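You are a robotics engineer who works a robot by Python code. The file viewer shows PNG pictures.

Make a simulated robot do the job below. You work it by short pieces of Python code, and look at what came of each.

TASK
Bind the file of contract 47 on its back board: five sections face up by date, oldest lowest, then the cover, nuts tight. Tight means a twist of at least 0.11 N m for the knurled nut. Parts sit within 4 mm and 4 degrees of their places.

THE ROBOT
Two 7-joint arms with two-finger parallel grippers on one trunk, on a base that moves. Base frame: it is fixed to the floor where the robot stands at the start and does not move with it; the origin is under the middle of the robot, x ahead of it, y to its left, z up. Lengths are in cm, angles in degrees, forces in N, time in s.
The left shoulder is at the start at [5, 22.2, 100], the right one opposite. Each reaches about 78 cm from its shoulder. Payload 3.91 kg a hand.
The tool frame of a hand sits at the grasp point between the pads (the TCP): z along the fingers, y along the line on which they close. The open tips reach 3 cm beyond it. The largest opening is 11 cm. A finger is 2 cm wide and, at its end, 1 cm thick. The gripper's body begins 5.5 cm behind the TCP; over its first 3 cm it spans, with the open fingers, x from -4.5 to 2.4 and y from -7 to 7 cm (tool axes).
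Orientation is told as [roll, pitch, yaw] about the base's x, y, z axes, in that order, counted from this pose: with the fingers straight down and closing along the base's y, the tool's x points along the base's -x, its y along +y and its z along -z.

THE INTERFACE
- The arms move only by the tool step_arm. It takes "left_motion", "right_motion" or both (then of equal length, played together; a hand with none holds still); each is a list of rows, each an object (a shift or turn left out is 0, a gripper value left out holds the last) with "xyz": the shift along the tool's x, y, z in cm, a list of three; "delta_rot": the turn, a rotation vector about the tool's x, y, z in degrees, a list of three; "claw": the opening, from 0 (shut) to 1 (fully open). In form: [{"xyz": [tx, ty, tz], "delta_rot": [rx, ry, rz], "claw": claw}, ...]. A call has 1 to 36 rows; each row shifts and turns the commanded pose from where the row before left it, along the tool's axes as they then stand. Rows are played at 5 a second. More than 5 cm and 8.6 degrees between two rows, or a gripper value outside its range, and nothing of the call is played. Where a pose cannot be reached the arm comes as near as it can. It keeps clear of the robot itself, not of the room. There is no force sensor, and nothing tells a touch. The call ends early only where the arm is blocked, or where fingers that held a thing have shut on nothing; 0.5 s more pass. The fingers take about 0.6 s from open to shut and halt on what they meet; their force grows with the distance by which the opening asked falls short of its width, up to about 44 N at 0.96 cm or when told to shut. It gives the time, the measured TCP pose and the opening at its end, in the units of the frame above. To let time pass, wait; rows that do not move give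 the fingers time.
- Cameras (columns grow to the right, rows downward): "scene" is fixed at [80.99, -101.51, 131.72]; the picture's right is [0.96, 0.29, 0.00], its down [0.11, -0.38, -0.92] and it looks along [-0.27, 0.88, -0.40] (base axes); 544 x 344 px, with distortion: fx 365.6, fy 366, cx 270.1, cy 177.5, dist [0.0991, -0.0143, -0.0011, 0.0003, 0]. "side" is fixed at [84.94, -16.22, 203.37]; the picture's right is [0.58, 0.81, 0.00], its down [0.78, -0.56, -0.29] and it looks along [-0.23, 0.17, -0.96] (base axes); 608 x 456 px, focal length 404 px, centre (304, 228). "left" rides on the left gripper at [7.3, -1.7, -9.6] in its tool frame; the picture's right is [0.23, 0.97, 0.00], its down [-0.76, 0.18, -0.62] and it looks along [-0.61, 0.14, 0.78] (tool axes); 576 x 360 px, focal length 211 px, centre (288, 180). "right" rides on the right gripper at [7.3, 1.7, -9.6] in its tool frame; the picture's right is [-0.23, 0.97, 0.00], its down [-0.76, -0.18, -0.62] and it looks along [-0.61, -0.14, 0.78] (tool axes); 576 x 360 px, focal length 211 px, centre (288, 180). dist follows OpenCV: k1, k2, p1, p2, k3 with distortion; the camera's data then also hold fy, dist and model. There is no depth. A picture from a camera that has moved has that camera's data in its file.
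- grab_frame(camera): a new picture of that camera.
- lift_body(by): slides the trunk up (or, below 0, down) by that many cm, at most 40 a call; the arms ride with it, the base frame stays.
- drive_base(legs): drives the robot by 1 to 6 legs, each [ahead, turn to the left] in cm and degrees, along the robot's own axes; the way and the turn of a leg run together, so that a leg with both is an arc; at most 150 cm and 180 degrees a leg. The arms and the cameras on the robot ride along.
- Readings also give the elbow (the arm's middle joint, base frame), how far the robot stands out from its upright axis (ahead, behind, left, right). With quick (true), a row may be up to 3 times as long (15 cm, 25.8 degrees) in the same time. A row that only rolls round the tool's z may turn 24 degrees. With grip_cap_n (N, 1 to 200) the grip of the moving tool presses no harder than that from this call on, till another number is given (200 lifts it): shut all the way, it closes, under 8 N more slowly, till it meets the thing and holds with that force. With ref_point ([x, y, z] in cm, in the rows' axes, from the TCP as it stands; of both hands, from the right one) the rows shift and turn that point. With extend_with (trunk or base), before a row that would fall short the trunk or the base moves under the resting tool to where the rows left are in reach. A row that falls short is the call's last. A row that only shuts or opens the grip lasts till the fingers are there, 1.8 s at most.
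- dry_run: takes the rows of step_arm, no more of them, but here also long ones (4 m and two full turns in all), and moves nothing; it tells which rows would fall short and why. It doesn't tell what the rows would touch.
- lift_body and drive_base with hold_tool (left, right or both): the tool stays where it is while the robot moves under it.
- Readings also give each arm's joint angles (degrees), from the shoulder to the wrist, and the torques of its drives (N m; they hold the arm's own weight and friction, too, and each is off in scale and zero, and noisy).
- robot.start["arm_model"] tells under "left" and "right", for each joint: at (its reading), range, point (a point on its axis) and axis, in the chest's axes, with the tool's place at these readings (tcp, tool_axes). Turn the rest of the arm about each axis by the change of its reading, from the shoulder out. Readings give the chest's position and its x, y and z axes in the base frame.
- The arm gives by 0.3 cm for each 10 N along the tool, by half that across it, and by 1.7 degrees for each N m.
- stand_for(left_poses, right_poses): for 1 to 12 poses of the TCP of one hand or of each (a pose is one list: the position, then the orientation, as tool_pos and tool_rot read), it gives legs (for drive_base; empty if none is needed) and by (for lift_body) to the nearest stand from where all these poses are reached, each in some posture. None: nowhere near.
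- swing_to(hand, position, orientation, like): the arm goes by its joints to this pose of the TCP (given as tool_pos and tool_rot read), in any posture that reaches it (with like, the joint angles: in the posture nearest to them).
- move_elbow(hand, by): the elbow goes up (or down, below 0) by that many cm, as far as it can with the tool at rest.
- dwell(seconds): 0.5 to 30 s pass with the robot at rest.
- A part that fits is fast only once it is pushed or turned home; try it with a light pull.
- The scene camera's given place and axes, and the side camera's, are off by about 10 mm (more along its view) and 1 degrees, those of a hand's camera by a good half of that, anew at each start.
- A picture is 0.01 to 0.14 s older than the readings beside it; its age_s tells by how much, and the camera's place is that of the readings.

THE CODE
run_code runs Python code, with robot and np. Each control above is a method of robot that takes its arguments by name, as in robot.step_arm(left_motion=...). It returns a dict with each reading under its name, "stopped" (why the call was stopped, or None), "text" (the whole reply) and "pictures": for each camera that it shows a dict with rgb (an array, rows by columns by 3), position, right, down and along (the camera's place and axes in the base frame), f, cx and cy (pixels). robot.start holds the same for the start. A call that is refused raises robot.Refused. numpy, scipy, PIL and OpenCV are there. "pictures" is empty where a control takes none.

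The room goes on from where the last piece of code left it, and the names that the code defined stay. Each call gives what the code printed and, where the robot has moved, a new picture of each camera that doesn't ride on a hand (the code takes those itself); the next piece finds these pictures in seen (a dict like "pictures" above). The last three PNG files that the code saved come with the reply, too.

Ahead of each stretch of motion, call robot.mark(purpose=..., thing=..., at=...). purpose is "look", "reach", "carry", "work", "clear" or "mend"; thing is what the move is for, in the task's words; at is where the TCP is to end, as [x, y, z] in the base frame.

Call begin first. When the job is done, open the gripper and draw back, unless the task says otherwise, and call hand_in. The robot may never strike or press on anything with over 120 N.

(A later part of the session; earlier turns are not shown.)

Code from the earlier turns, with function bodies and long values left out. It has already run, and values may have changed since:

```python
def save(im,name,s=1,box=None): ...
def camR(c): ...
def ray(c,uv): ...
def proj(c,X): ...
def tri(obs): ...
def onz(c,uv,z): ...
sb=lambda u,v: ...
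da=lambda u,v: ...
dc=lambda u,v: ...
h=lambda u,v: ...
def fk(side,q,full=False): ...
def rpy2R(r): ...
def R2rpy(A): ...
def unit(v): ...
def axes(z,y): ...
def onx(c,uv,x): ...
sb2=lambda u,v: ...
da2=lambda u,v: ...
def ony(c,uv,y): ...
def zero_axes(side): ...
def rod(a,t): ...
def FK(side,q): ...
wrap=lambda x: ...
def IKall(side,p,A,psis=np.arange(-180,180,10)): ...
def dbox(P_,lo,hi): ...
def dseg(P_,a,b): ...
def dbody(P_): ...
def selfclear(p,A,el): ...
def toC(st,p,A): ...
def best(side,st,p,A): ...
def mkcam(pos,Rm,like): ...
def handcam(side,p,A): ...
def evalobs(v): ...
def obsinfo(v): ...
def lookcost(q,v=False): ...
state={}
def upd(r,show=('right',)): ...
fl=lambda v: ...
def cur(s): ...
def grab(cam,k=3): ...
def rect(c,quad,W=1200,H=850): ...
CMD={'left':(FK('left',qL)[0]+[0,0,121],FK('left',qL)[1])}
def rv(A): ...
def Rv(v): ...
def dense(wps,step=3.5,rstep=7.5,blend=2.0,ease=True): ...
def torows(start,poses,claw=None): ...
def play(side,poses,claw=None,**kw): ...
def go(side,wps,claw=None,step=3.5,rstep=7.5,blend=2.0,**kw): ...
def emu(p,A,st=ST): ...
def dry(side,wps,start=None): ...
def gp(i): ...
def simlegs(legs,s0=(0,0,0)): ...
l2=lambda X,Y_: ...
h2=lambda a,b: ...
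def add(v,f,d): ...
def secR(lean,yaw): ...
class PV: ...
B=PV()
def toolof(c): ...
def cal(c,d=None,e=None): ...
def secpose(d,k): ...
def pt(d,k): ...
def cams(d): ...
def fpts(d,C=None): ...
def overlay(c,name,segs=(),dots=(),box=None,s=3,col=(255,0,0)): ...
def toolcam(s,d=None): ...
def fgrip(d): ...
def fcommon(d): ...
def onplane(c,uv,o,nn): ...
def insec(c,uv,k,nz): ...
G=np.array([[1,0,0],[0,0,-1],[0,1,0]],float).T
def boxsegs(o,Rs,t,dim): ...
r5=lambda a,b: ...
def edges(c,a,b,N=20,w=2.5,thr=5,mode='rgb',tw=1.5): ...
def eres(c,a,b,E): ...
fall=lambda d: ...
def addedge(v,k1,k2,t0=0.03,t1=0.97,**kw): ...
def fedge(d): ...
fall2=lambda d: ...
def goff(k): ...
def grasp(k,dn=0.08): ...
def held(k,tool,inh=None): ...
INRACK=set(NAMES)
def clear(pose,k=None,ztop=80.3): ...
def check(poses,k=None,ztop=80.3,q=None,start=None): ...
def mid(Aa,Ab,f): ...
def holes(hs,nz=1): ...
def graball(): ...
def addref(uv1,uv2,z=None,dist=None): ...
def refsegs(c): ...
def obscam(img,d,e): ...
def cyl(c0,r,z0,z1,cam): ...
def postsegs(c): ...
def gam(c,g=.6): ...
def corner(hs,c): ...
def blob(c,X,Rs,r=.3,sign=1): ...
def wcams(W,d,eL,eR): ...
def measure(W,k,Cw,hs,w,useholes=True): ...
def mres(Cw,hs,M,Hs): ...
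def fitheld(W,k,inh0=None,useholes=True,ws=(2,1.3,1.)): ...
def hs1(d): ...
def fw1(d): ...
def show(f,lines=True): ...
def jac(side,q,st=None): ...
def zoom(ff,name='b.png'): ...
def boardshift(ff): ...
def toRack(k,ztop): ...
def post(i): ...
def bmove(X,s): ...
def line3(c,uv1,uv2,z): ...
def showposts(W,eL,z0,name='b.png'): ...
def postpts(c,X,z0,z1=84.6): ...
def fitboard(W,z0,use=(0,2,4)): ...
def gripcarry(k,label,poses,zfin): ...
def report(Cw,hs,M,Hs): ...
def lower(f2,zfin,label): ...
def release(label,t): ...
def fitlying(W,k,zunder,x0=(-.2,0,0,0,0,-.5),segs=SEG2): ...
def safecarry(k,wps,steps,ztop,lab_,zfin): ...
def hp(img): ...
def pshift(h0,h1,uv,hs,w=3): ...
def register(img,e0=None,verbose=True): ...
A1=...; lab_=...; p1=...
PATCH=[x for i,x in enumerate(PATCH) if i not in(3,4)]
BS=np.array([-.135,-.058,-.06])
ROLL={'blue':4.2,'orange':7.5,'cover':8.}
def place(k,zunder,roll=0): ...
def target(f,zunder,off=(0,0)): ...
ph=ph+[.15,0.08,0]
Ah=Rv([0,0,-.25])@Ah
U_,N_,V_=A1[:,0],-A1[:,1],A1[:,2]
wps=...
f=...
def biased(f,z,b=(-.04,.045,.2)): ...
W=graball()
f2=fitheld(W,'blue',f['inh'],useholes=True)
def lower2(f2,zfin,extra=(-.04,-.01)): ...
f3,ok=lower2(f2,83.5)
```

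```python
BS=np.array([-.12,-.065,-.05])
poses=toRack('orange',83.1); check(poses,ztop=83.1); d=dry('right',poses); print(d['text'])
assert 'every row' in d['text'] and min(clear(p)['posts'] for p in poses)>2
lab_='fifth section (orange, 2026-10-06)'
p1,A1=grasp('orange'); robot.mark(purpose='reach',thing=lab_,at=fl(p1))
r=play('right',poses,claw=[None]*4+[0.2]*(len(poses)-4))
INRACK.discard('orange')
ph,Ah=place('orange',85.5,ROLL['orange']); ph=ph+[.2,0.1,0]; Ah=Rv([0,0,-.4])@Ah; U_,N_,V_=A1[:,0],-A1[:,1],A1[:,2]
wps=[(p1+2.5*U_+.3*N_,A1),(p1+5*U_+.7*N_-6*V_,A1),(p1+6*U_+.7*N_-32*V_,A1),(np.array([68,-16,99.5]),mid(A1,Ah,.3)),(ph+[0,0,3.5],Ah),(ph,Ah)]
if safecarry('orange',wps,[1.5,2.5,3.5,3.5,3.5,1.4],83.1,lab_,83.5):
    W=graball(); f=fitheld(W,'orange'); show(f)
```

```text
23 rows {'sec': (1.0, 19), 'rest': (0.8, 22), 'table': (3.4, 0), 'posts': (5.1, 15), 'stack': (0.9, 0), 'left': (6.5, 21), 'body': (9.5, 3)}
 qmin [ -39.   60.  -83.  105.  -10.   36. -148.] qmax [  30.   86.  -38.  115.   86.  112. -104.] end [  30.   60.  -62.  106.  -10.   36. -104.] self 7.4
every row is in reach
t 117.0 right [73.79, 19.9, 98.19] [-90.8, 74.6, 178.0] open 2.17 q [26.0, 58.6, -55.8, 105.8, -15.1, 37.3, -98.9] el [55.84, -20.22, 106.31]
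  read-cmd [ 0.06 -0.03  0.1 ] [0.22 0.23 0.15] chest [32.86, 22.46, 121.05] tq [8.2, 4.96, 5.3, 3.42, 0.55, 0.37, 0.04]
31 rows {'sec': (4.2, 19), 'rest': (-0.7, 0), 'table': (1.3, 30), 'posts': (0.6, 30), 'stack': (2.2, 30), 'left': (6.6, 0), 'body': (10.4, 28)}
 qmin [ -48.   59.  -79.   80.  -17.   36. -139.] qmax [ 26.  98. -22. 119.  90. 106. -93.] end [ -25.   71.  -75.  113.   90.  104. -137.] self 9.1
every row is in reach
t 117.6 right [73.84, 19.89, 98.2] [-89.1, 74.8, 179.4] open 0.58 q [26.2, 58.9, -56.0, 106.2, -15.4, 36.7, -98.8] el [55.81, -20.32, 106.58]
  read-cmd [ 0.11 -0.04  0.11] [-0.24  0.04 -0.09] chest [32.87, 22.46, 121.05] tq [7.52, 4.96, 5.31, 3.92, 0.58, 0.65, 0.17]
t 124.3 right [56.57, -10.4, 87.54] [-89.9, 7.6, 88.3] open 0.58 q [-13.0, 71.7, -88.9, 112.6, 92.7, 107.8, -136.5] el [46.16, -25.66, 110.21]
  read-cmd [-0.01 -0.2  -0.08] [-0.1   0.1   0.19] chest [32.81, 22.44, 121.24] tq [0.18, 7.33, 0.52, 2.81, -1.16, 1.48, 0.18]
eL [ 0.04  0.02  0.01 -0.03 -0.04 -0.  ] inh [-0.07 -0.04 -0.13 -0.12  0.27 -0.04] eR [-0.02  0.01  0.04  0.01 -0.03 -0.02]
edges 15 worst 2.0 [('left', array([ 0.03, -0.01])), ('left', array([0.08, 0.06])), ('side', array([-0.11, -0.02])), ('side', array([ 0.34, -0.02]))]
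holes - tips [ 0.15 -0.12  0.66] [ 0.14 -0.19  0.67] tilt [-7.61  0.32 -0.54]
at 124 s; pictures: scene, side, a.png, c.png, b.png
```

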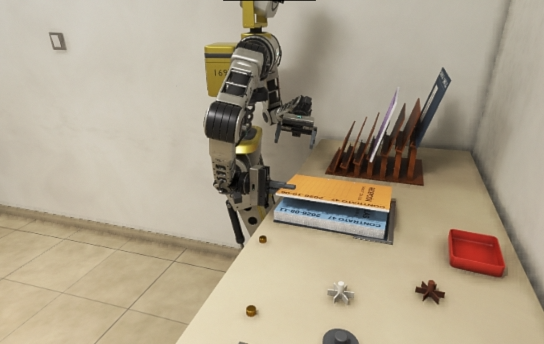

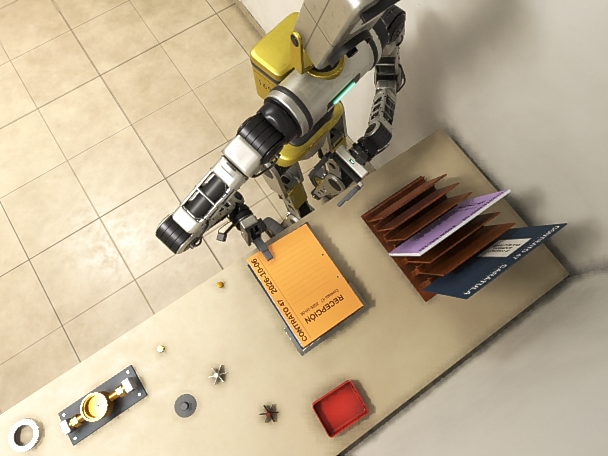

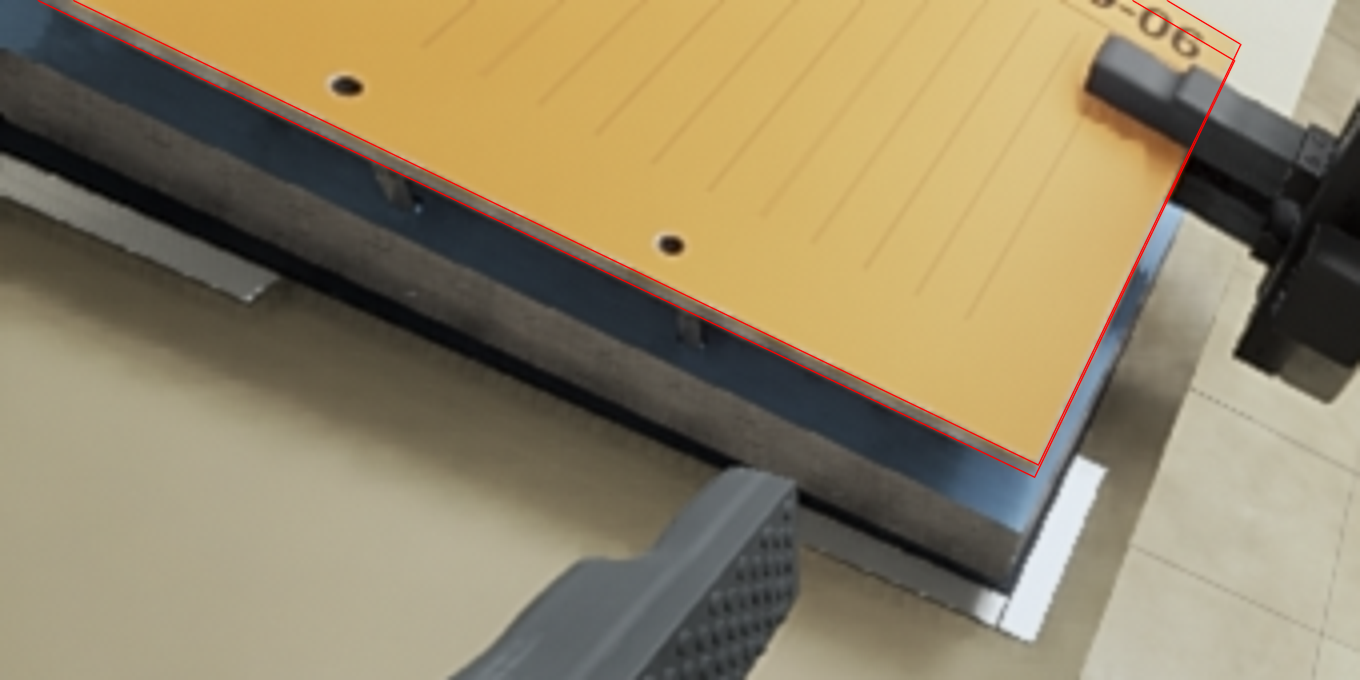

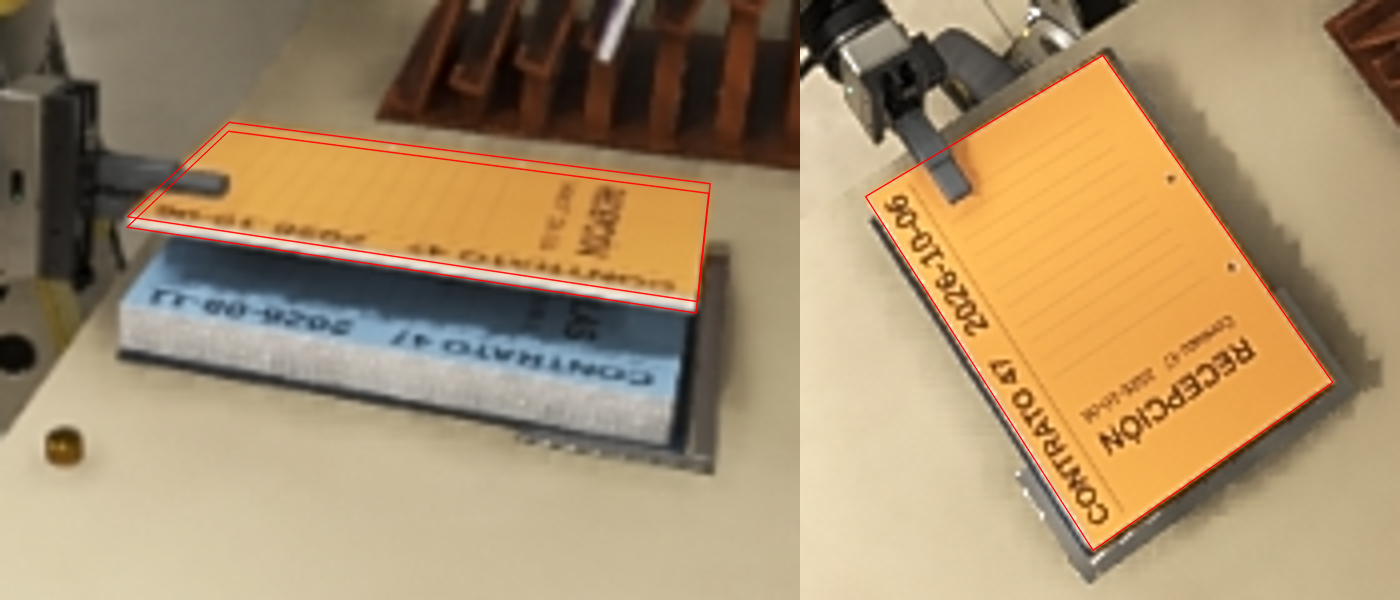

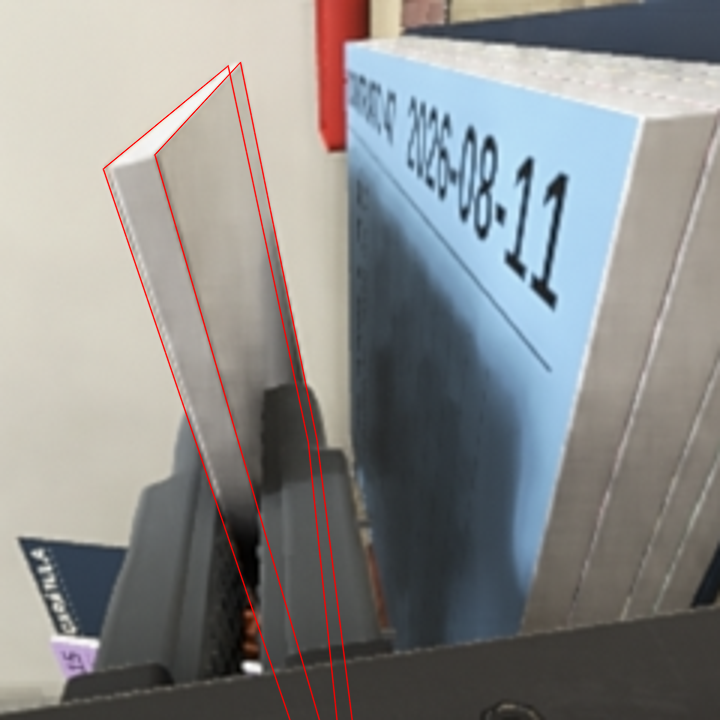

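```python
b=(-.08,.03,.3)
r=go('right',[biased(f,85.1,b),biased(f,84.5,b)],step=.3,blend=1.2)
W=graball(); f2=fitheld(W,'orange',f['inh'],useholes=False); zoom(f2)
```

```text
t 125.4 right [56.45, -10.29, 86.7] [-90.6, 7.0, 89.1] open 0.58 q [-12.9, 70.1, -88.8, 109.8, 92.1, 107.5, -135.1] el [45.47, -25.62, 109.44]
  read-cmd [-0.1  -0.06  0.07] [ 0.37 -0.52  0.23] chest [32.8, 22.44, 121.24] tq [-0.43, 7.61, 0.39, 2.73, -0.78, 1.11, -0.06]
eL [ 0.02  0.   -0.   -0.03 -0.06 -0.01] inh [-0.05 -0.03 -0.13 -0.07  0.14 -0.11] eR [-0.02 -0.    0.03  0.   -0.02 -0.  ]
edges 15 worst 0.7 []
holes - tips [-0.14  0.16 -0.07] [-0.14  0.23  0.02] tilt [-7.08 -0.4   0.45]
at 125 s; pictures: scene, side, b.png
```

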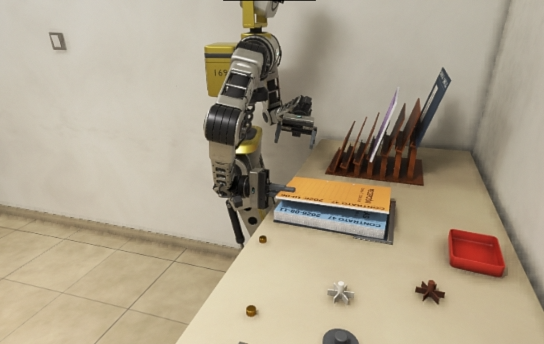

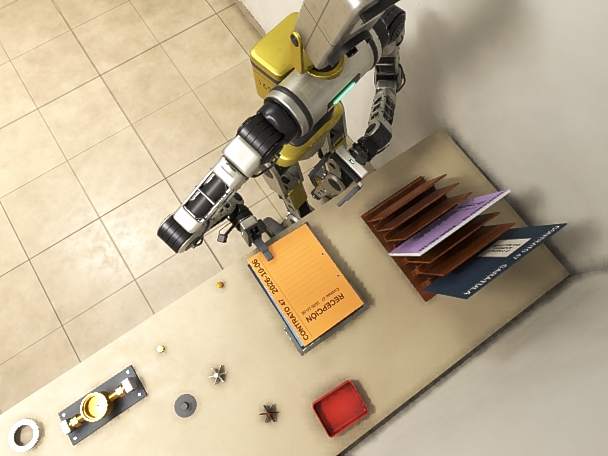

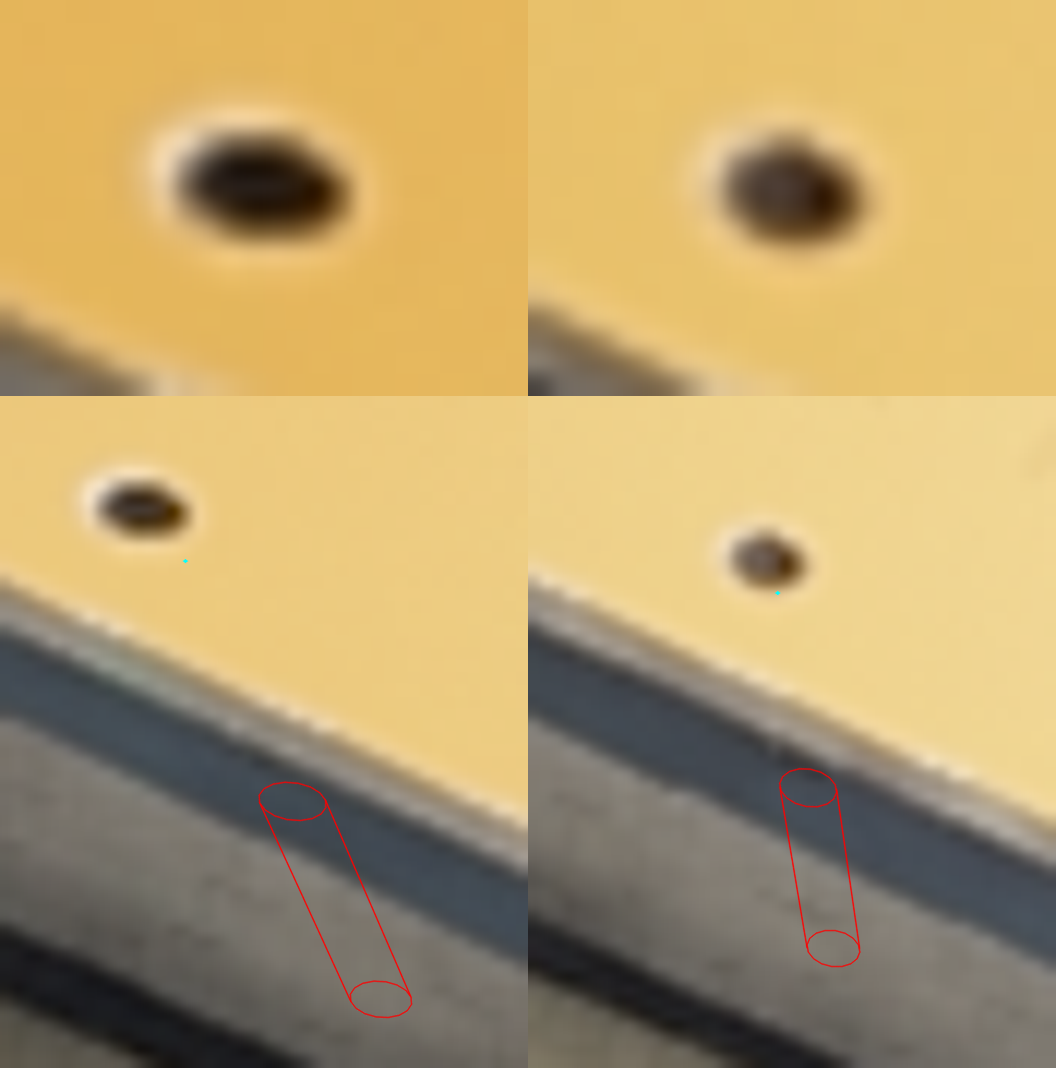

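```python
p,A=CMD['right']
r=go('right',[(p+[.11,-.15,.08],A)],step=.12,blend=1)
W=graball(); f2=fitheld(W,'orange',f['inh'],useholes=False); zoom(f2)
```

```text
t 126.5 right [56.56, -10.49, 86.69] [-90.2, 7.5, 89.0] open 0.58 q [-12.8, 70.7, -88.7, 110.1, 92.6, 107.0, -135.2] el [45.64, -25.51, 109.71]
  read-cmd [-0.1  -0.11 -0.02] [-0.12 -0.12  0.08] chest [32.81, 22.44, 121.24] tq [-0.35, 8.1, 0.58, 2.9, -1.18, 1.6, 0.18]
eL [ 0.04  0.02  0.01 -0.03 -0.04 -0.  ] inh [-0.06 -0.04 -0.08 -0.14  0.24 -0.01] eR [-0.02 -0.    0.    0.    0.02 -0.02]
edges 15 worst 1.6 []
holes - tips [ 0.04 -0.1  -0.24] [ 0.04 -0.06 -0.22] tilt [-7.49  0.12  0.29]
at 126 s; pictures: scene, side, b.png
```

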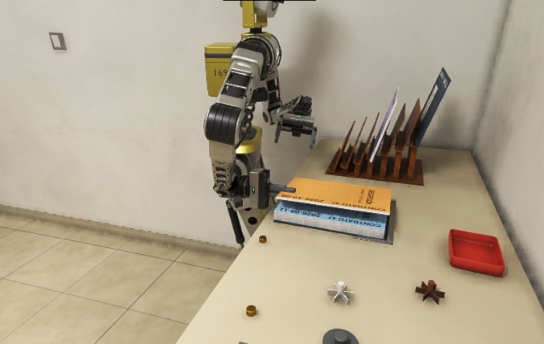

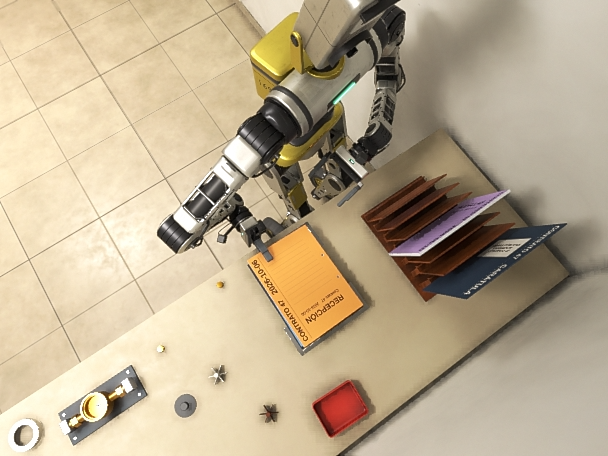

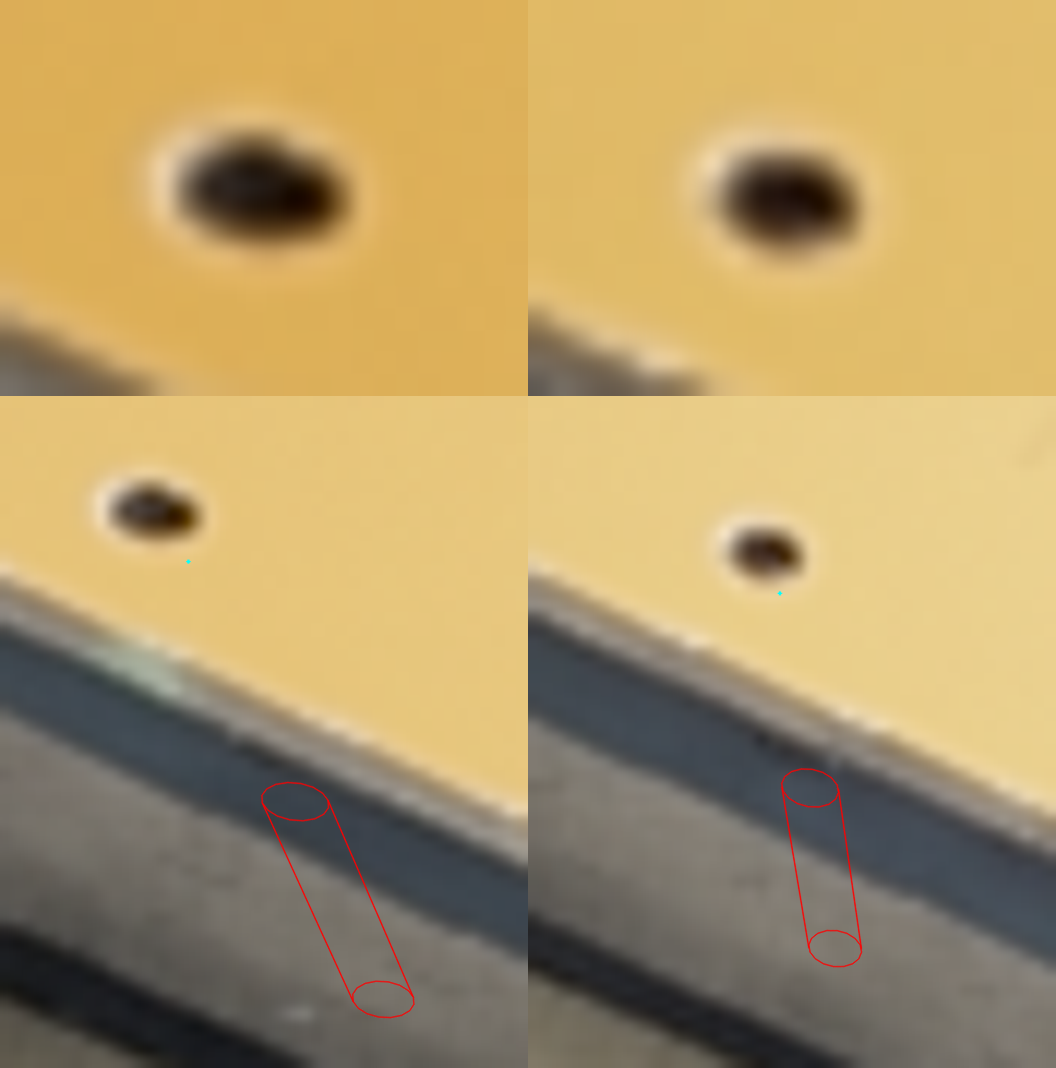

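```python
f3,ok=lower2(f2,83.55,extra=(-.06,-.02))
if ok:
    release(lab_,.6); Wl=graball(); fitboard(Wl,84.15); ff=fitlying(Wl,'orange',83.1); show(ff); showposts(Wl,ff['eL'],83.7)
else: zoom(f3)
```

```text
t 127.9 right [56.52, -10.53, 85.75] [-90.3, 7.4, 88.9] open 0.58 q [-12.9, 69.0, -88.5, 107.8, 92.8, 107.0, -134.5] el [45.14, -25.19, 108.74]
  read-cmd [-0.04 -0.21  0.05] [-0.02 -0.22 -0.01] chest [32.81, 22.44, 121.24] tq [-0.1, 6.95, 0.33, 2.63, -1.23, 1.4, 0.1]
eL [ 0.03  0.01 -0.01 -0.03 -0.05 -0.01] inh [-0.07 -0.03 -0.13 -0.13  0.25 -0.06] eR [-0.02 -0.    0.04  0.    0.02 -0.02]
edges 15 worst 2.1 []
holes - tips [-0.09 -0.06 -1.13] [-0.09 -0.04 -1.09] tilt [-7.45  0.04  0.14]
t 130.2 right [51.14, -10.3, 85.61] [-90.2, 7.4, 89.0] open 1.35 q [-25.8, 65.2, -82.1, 105.1, 85.9, 110.6, -135.1] el [42.13, -25.33, 108.05]
  read-cmd [-0.12 -0.08  0.11] [-0.02 -0.12  0.08] chest [32.76, 22.51, 121.14] tq [-2.66, 6.04, -1.34, 2.49, -0.58, 0.83, -0.04]
board [-0.13 -0.08 -0.1 ] [0.02 0.02 0.17] [(0.05, 0.05), (0.11, 0.08), (0.11, 0.07), (-0.08, 0.07), (0.08, 0.05)] width 5.5
orange centre off [-0.36 -0.02 -0.04  0.03 -0.33 -0.78] [0.02 0.04 0.07 0.29 0.2  0.17]
edges 8 worst 1.5 []
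holes - tips [-0.22  0.03 -1.75] [-0.23 -0.08 -1.69] tilt [ 0.03 -0.33 -0.78]
at 130 s; pictures: scene, side, a.png, c.png, b.png
```

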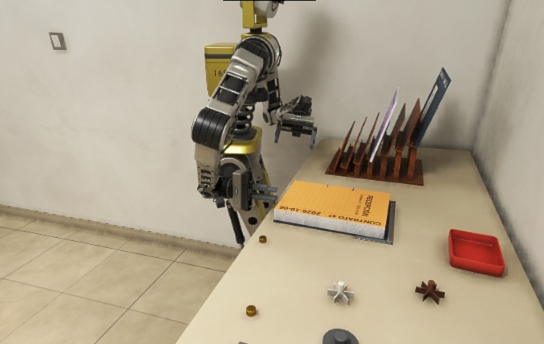

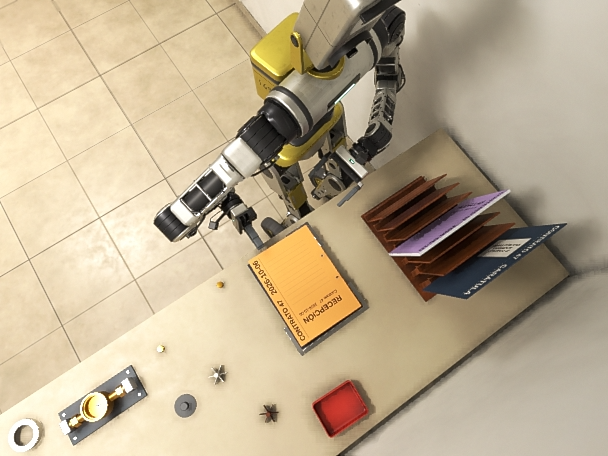

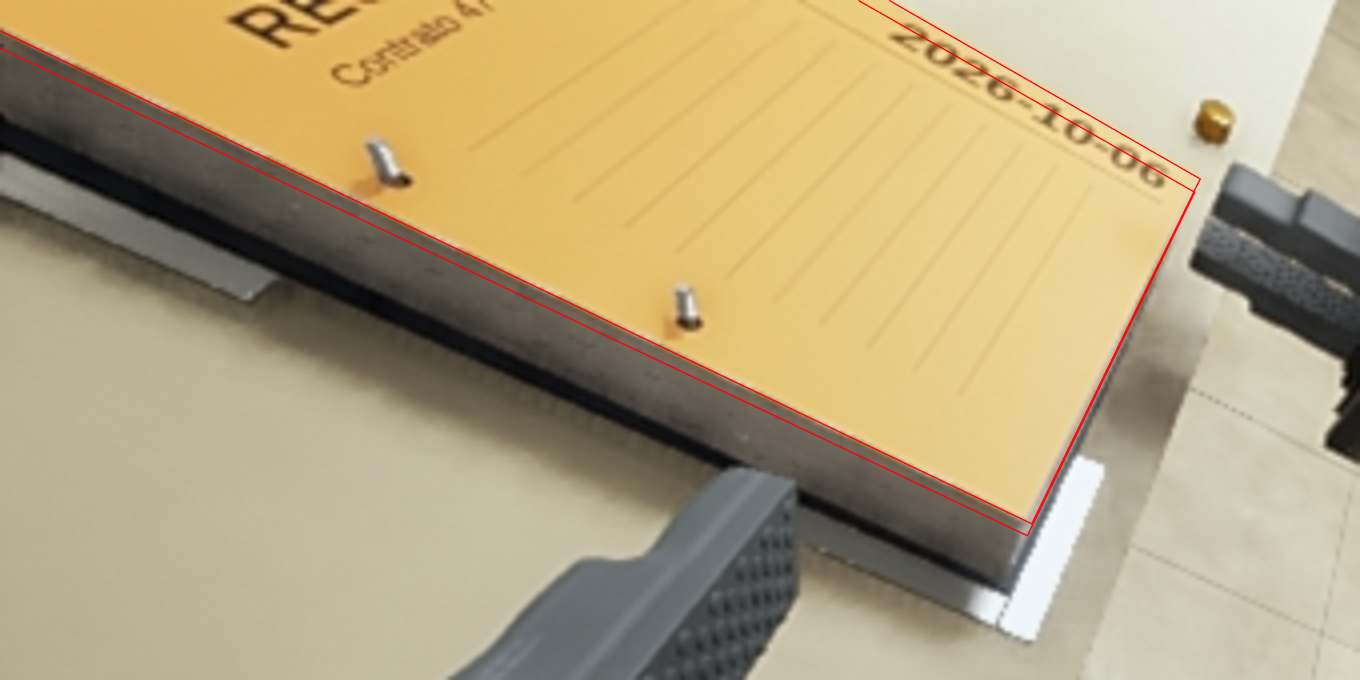

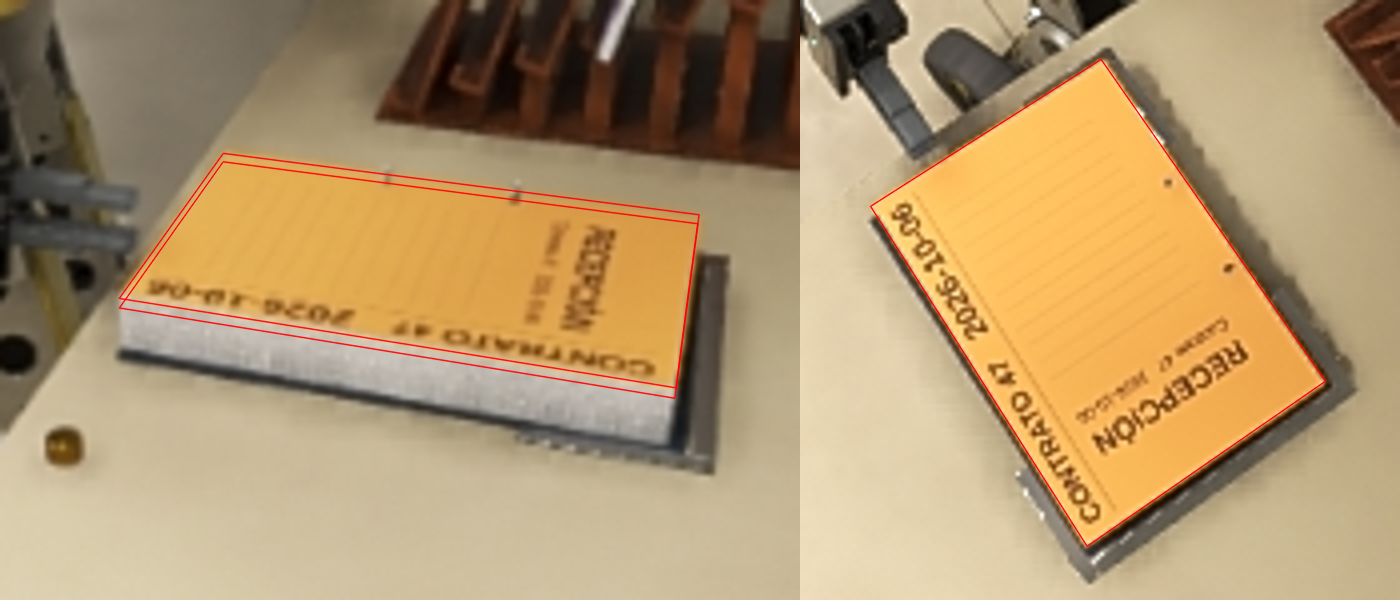

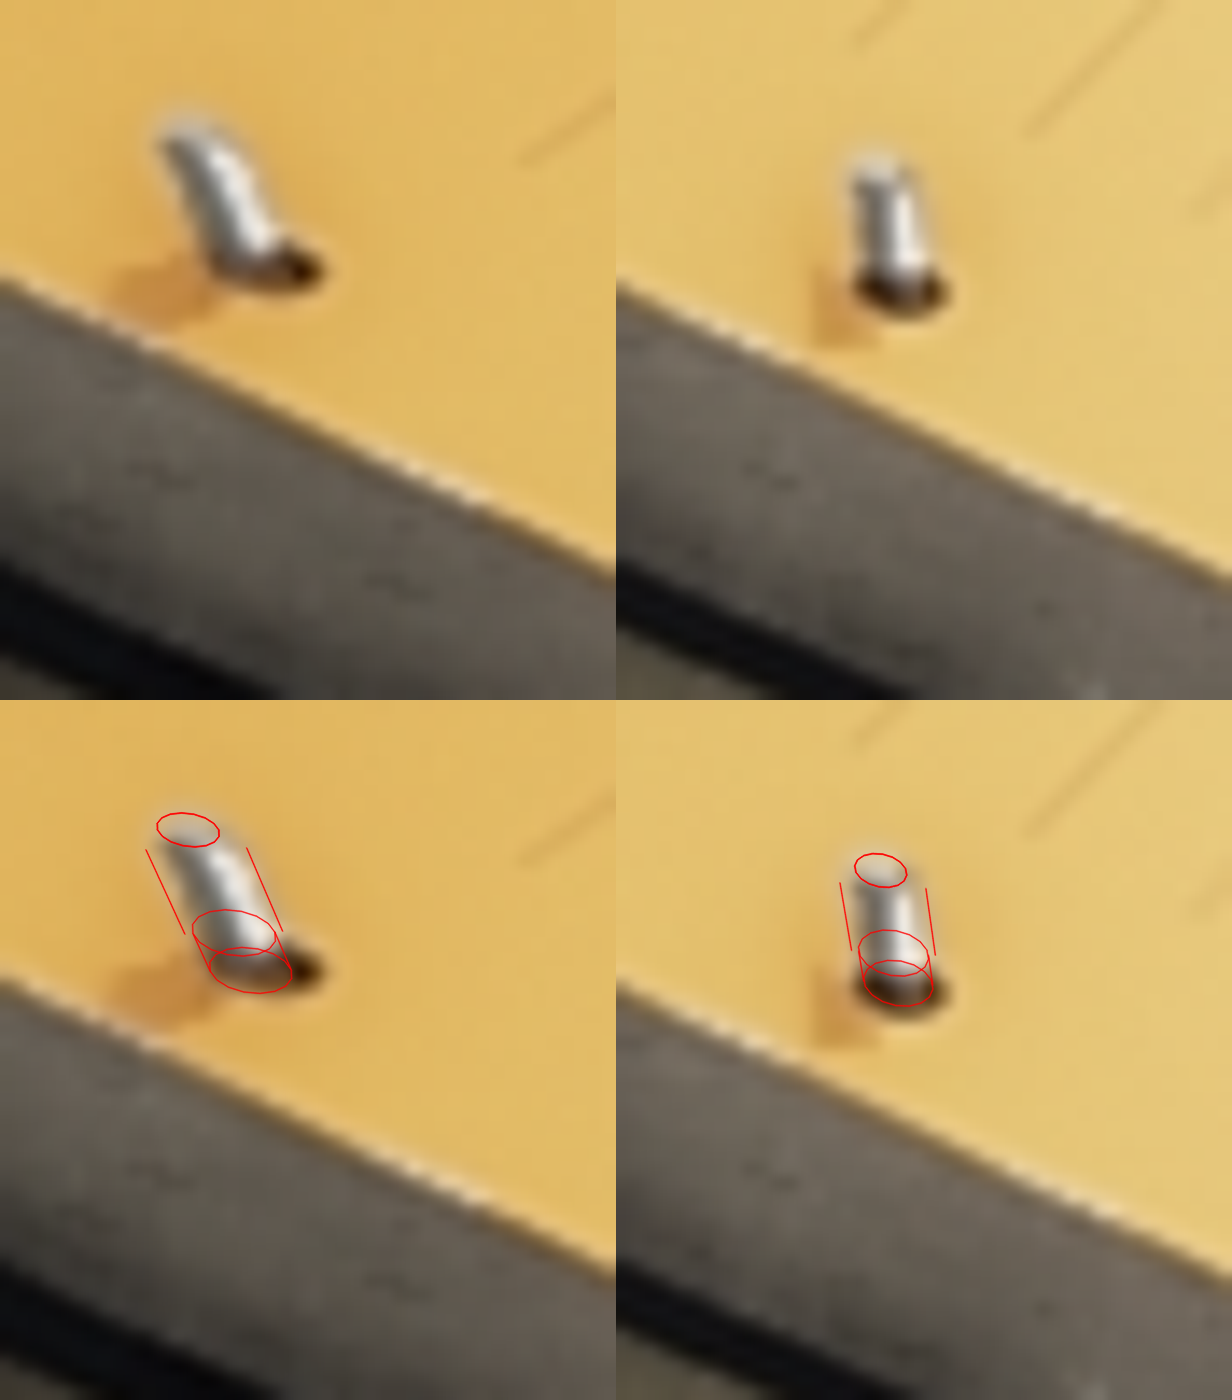

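```python
B.v['cdim']=np.array([22.04,30.6,1.75]); BS=np.array([-.125,-.07,-.06])
poses=toRack('cover',83.7); check(poses,ztop=83.7); d=dry('right',poses); print(d['text'])
assert 'every row' in d['text'] and min(clear(p)['posts'] for p in poses)>2
lab_='cover'
p1,A1=grasp('cover',dn=.12); robot.mark(purpose='reach',thing=lab_,at=fl(p1))
r=play('right',poses,claw=[None]*4+[0.18]*(len(poses)-4))
R6=grab('right'); overlay(cal(R6),'a.png',boxsegs(*secpose(B.v,'cover')),box=(100,0,576,300),s=2)
INRACK.discard('cover')
ph,Ah=place('cover',85.5,ROLL['cover']); ph=ph+[.15,0.1,0]; Ah=Rv([0,0,-.25])@Ah; U_,N_,V_=A1[:,0],-A1[:,1],A1[:,2]; Au=Rv(-6*N_)@A1
wps=[(p1+2.5*U_+.3*N_,A1),(p1+6*U_+1.2*N_-1.5*V_,A1),(p1+15*U_+1.8*N_-5*V_,Au),(np.array([87,-7,120.5]),mid(Au,Ah,.02)),(np.array([71,-16.5,106.]),mid(Au,Ah,.31)),(ph+[0,0,3.5],Ah),(ph,Ah)]
steps=[1.5,2.5,3,4.2,4.5,4,1.4]
poses=dense([CMD['right']]+wps,step=steps,rstep=7.5); check(poses,'cover',83.7); print(dry('right',poses)['text']); cl=[clear(p,'cover',83.7) for p in poses]
for kk in('sec','rest','stack'): print(kk,[round(float(c[kk]),1) for c in cl])
```

```text
22 rows {'sec': (1.2, 18), 'rest': (1.0, 20), 'table': (4.2, 0), 'posts': (10.6, 8), 'stack': (0.9, 0), 'left': (16.2, 5), 'body': (9.7, 2)}
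 qmin [ -66.   32.  -81.   50.  -37.   45. -145.] qmax [ 58.  87.  16. 119.  85. 111. -73.] end [ 58.  32. -45.  51. -37.  69. -73.] self 8.1
every row is in reach
t 135.1 right [95.77, 19.32, 108.17] [-89.7, 75.2, 179.0] open 1.98 q [64.2, 36.2, -62.4, 51.2, -21.3, 65.8, -79.7] el [68.11, -9.29, 111.0]
  read-cmd [-0.13 -0.05  0.06] [-0.08 -0.21  0.17] chest [32.7, 22.32, 121.21] tq [14.27, 2.26, 5.7, 2.29, 0.88, -0.01, 0.01]
32 rows {'sec': (0.1, 14), 'rest': (-0.7, 0), 'table': (1.2, 31), 'posts': (0.7, 31), 'stack': (1.6, 31), 'left': (9.8, 28), 'body': (9.9, 28)}
 qmin [-66.  -9. -64.  51. -20.  37. -80.] qmax [ 76.  82.  42. 120.   5.  81. -66.] end [-62.  -9.  26. 113.  -9.  40. -72.] self -0.9
every row is in reach
sec [6.7, 6.6, 7.0, 8.3, 9.4, 9.2, 9.1, 8.7, 7.3, 5.7, 4.2, 2.7, 1.5, 0.3, 0.4, 0.9, 1.7, 3.1, 4.0, 3.9, 4.1, 4.7, 5.9, 7.5, 9.2, 10.8, 12.3, 13.5, 14.2, 14.2, 14.3, 14.3]
rest [-0.4, 0.3, 0.6, 1.1, 1.4, 1.5, 1.9, 3.1, 4.4, 4.6, 5.2, 6.1, 6.6, 6.5, 6.2, 5.8, 5.3, 6.0, 6.7, 6.6, 6.7, 7.3, 8.3, 9.4, 10.8, 12.4, 14.1, 15.8, 16.7, 16.7, 16.7, 16.7]
stack [17.6, 18.3, 19.2, 20.3, 22.0, 24.0, 26.0, 26.3, 25.0, 23.8, 23.2, 22.7, 22.1, 20.5, 18.2, 15.9, 13.7, 11.5, 10.0, 9.1, 8.5, 7.2, 5.6, 4.5, 4.4, 3.3, 2.6, 3.2, 3.8, 2.9, 1.9, 1.6]
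at 135 s; pictures: scene, side, a.png
```

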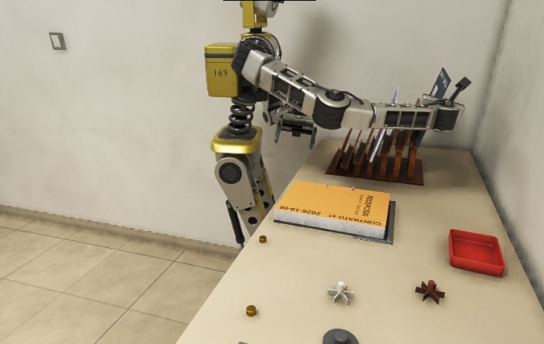

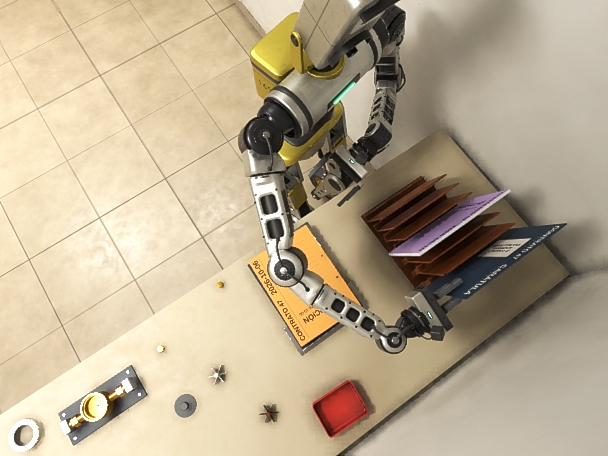

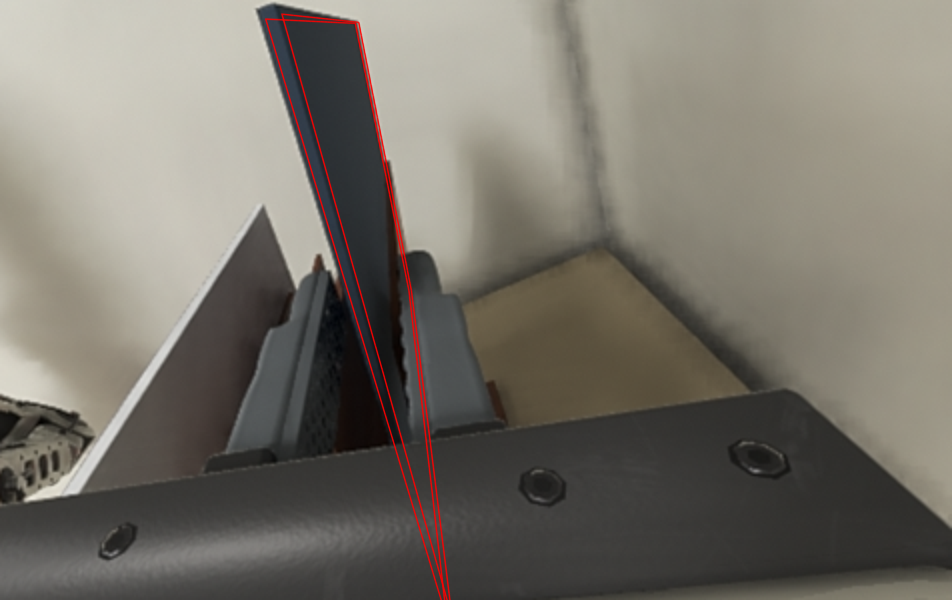

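```python
wps=[(p1+2.5*U_+.3*N_,A1),(p1+6*U_+1.2*N_-1.5*V_,A1),(p1+14*U_+1.8*N_-5*V_,Au),(np.array([86,-14,118.5]),mid(Au,Ah,.02)),(np.array([71,-17.5,106.]),mid(Au,Ah,.31)),(ph+[0,0,3.5],Ah),(ph,Ah)]
if safecarry('cover',wps,steps,83.7,lab_,83.95):
    W=graball(); f=fitheld(W,'cover',useholes=False); show(f); zoom(f)
```

```text
32 rows {'sec': (0.2, 14), 'rest': (-0.7, 0), 'table': (1.2, 31), 'posts': (0.7, 31), 'stack': (1.6, 31), 'left': (9.7, 28), 'body': (9.9, 29)}
 qmin [   6.   36. -133.   51.  -20.   65. -141.] qmax [ 75. 102. -53. 120.  97. 115. -67.] end [   6.   70. -112.  113.   97.  114. -138.] self 8.7
every row is in reach
sec [6.7, 6.6, 7.1, 8.4, 9.4, 9.2, 8.9, 8.2, 6.8, 5.5, 4.2, 2.9, 1.7, 0.5, 1.6, 2.3, 3.2, 4.3, 4.9, 4.8, 4.8, 5.3, 6.3, 7.7, 9.4, 10.9, 12.4, 13.5, 14.1, 14.2, 14.3, 14.3]
rest [-0.4, 0.3, 0.6, 1.1, 1.5, 1.5, 2.1, 3.1, 3.5, 3.6, 4.1, 5.0, 5.4, 5.8, 6.8, 7.2, 7.0, 7.3, 7.6, 7.5, 7.4, 7.8, 8.7, 9.7, 11.0, 12.5, 14.1, 15.7, 16.7, 16.7, 16.7, 16.7]
left [30.7, 31.2, 32.1, 32.5, 33.1, 34.2, 34.9, 34.4, 33.1, 31.9, 30.6, 29.4, 28.3, 27.1, 25.3, 23.0, 20.7, 18.5, 17.0, 16.0, 15.2, 14.2, 13.3, 12.4, 11.5, 10.9, 10.4, 9.9, 9.7, 10.2, 10.6, 10.8]
posts [23.4, 24.0, 24.6, 25.5, 26.8, 28.5, 29.6, 28.7, 26.7, 25.2, 24.0, 23.3, 22.8, 22.1, 20.5, 18.2, 16.1, 14.3, 12.8, 11.7, 10.6, 9.6, 8.7, 8.0, 7.3, 6.6, 5.7, 4.7, 3.4, 2.0, 1.0, 0.7]
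at 135 s; pictures: scene, side
```

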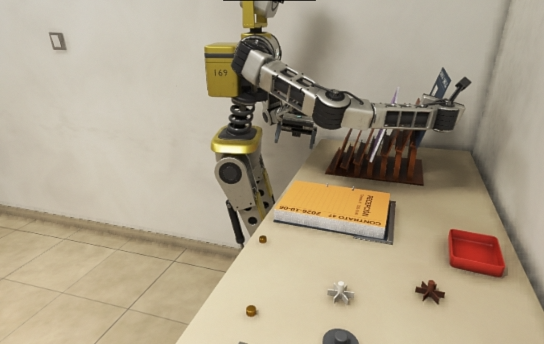

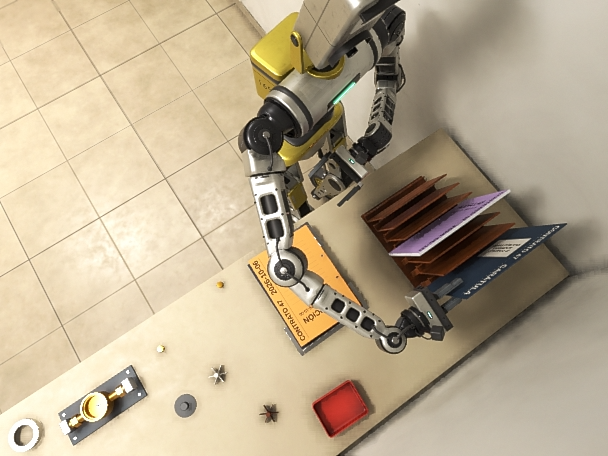

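```python
wps=[(p1+2.5*U_+.3*N_,A1),(p1+6*U_+1.2*N_-1.5*V_,A1),(p1+15*U_+1.8*N_-5*V_,Au),(np.array([85.5,-13,123.]),mid(Au,Ah,.02)),(np.array([71,-17,107.]),mid(Au,Ah,.31)),(ph+[0,0,3.5],Ah),(ph,Ah)]
if safecarry('cover',wps,steps,83.7,lab_,83.95):
    W=graball(); f=fitheld(W,'cover',useholes=False); show(f); zoom(f)
```

```text
33 rows {'sec': (2.6, 16), 'rest': (-0.7, 0), 'table': (1.2, 32), 'posts': (0.7, 32), 'stack': (1.6, 32), 'left': (9.7, 29), 'body': (9.9, 29)}
 qmin [ -36.   36.  -78.   51.  -20.   65. -141.] qmax [ 76. 107.  -6. 120.  88. 104. -66.] end [ -32.   69.  -66.  113.   88.  101. -138.] self 8.7
every row is in reach
t 135.6 right [95.79, 19.33, 108.15] [-89.6, 75.2, 179.0] open 0.25 q [64.1, 36.3, -62.4, 51.3, -21.4, 65.6, -79.7] el [68.19, -9.08, 110.71]
  read-cmd [-0.11 -0.04  0.04] [-0.11 -0.21  0.07] chest [32.72, 22.32, 121.21] tq [14.52, 2.48, 5.45, 2.65, 1.03, 0.09, 0.04]
t 142.7 right [56.63, -9.84, 87.48] [-89.9, 8.0, 88.8] open 0.25 q [-0.1, 70.9, -103.8, 113.0, 95.2, 111.5, -137.6] el [47.85, -25.22, 109.63]
  read-cmd [ 0.09 -0.15 -0.02] [0.   0.1  0.55] chest [32.71, 22.32, 121.18] tq [0.36, 7.65, 0.24, 2.53, -0.82, 1.11, 0.07]
eL [ 0.02  0.01 -0.03 -0.03 -0.05 -0.02] inh [ 0.16  0.03 -0.13  0.13 -0.02 -0.23] eR [-0.01  0.03  0.14 -0.03 -0.05  0.04]
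edges 14 worst 1.6 []
holes - tips [-0.03 -0.19  0.71] [-0.04 -0.14  0.72] tilt [-8.3   0.18  0.33]
at 143 s; pictures: scene, side, a.png, c.png, b.png
```

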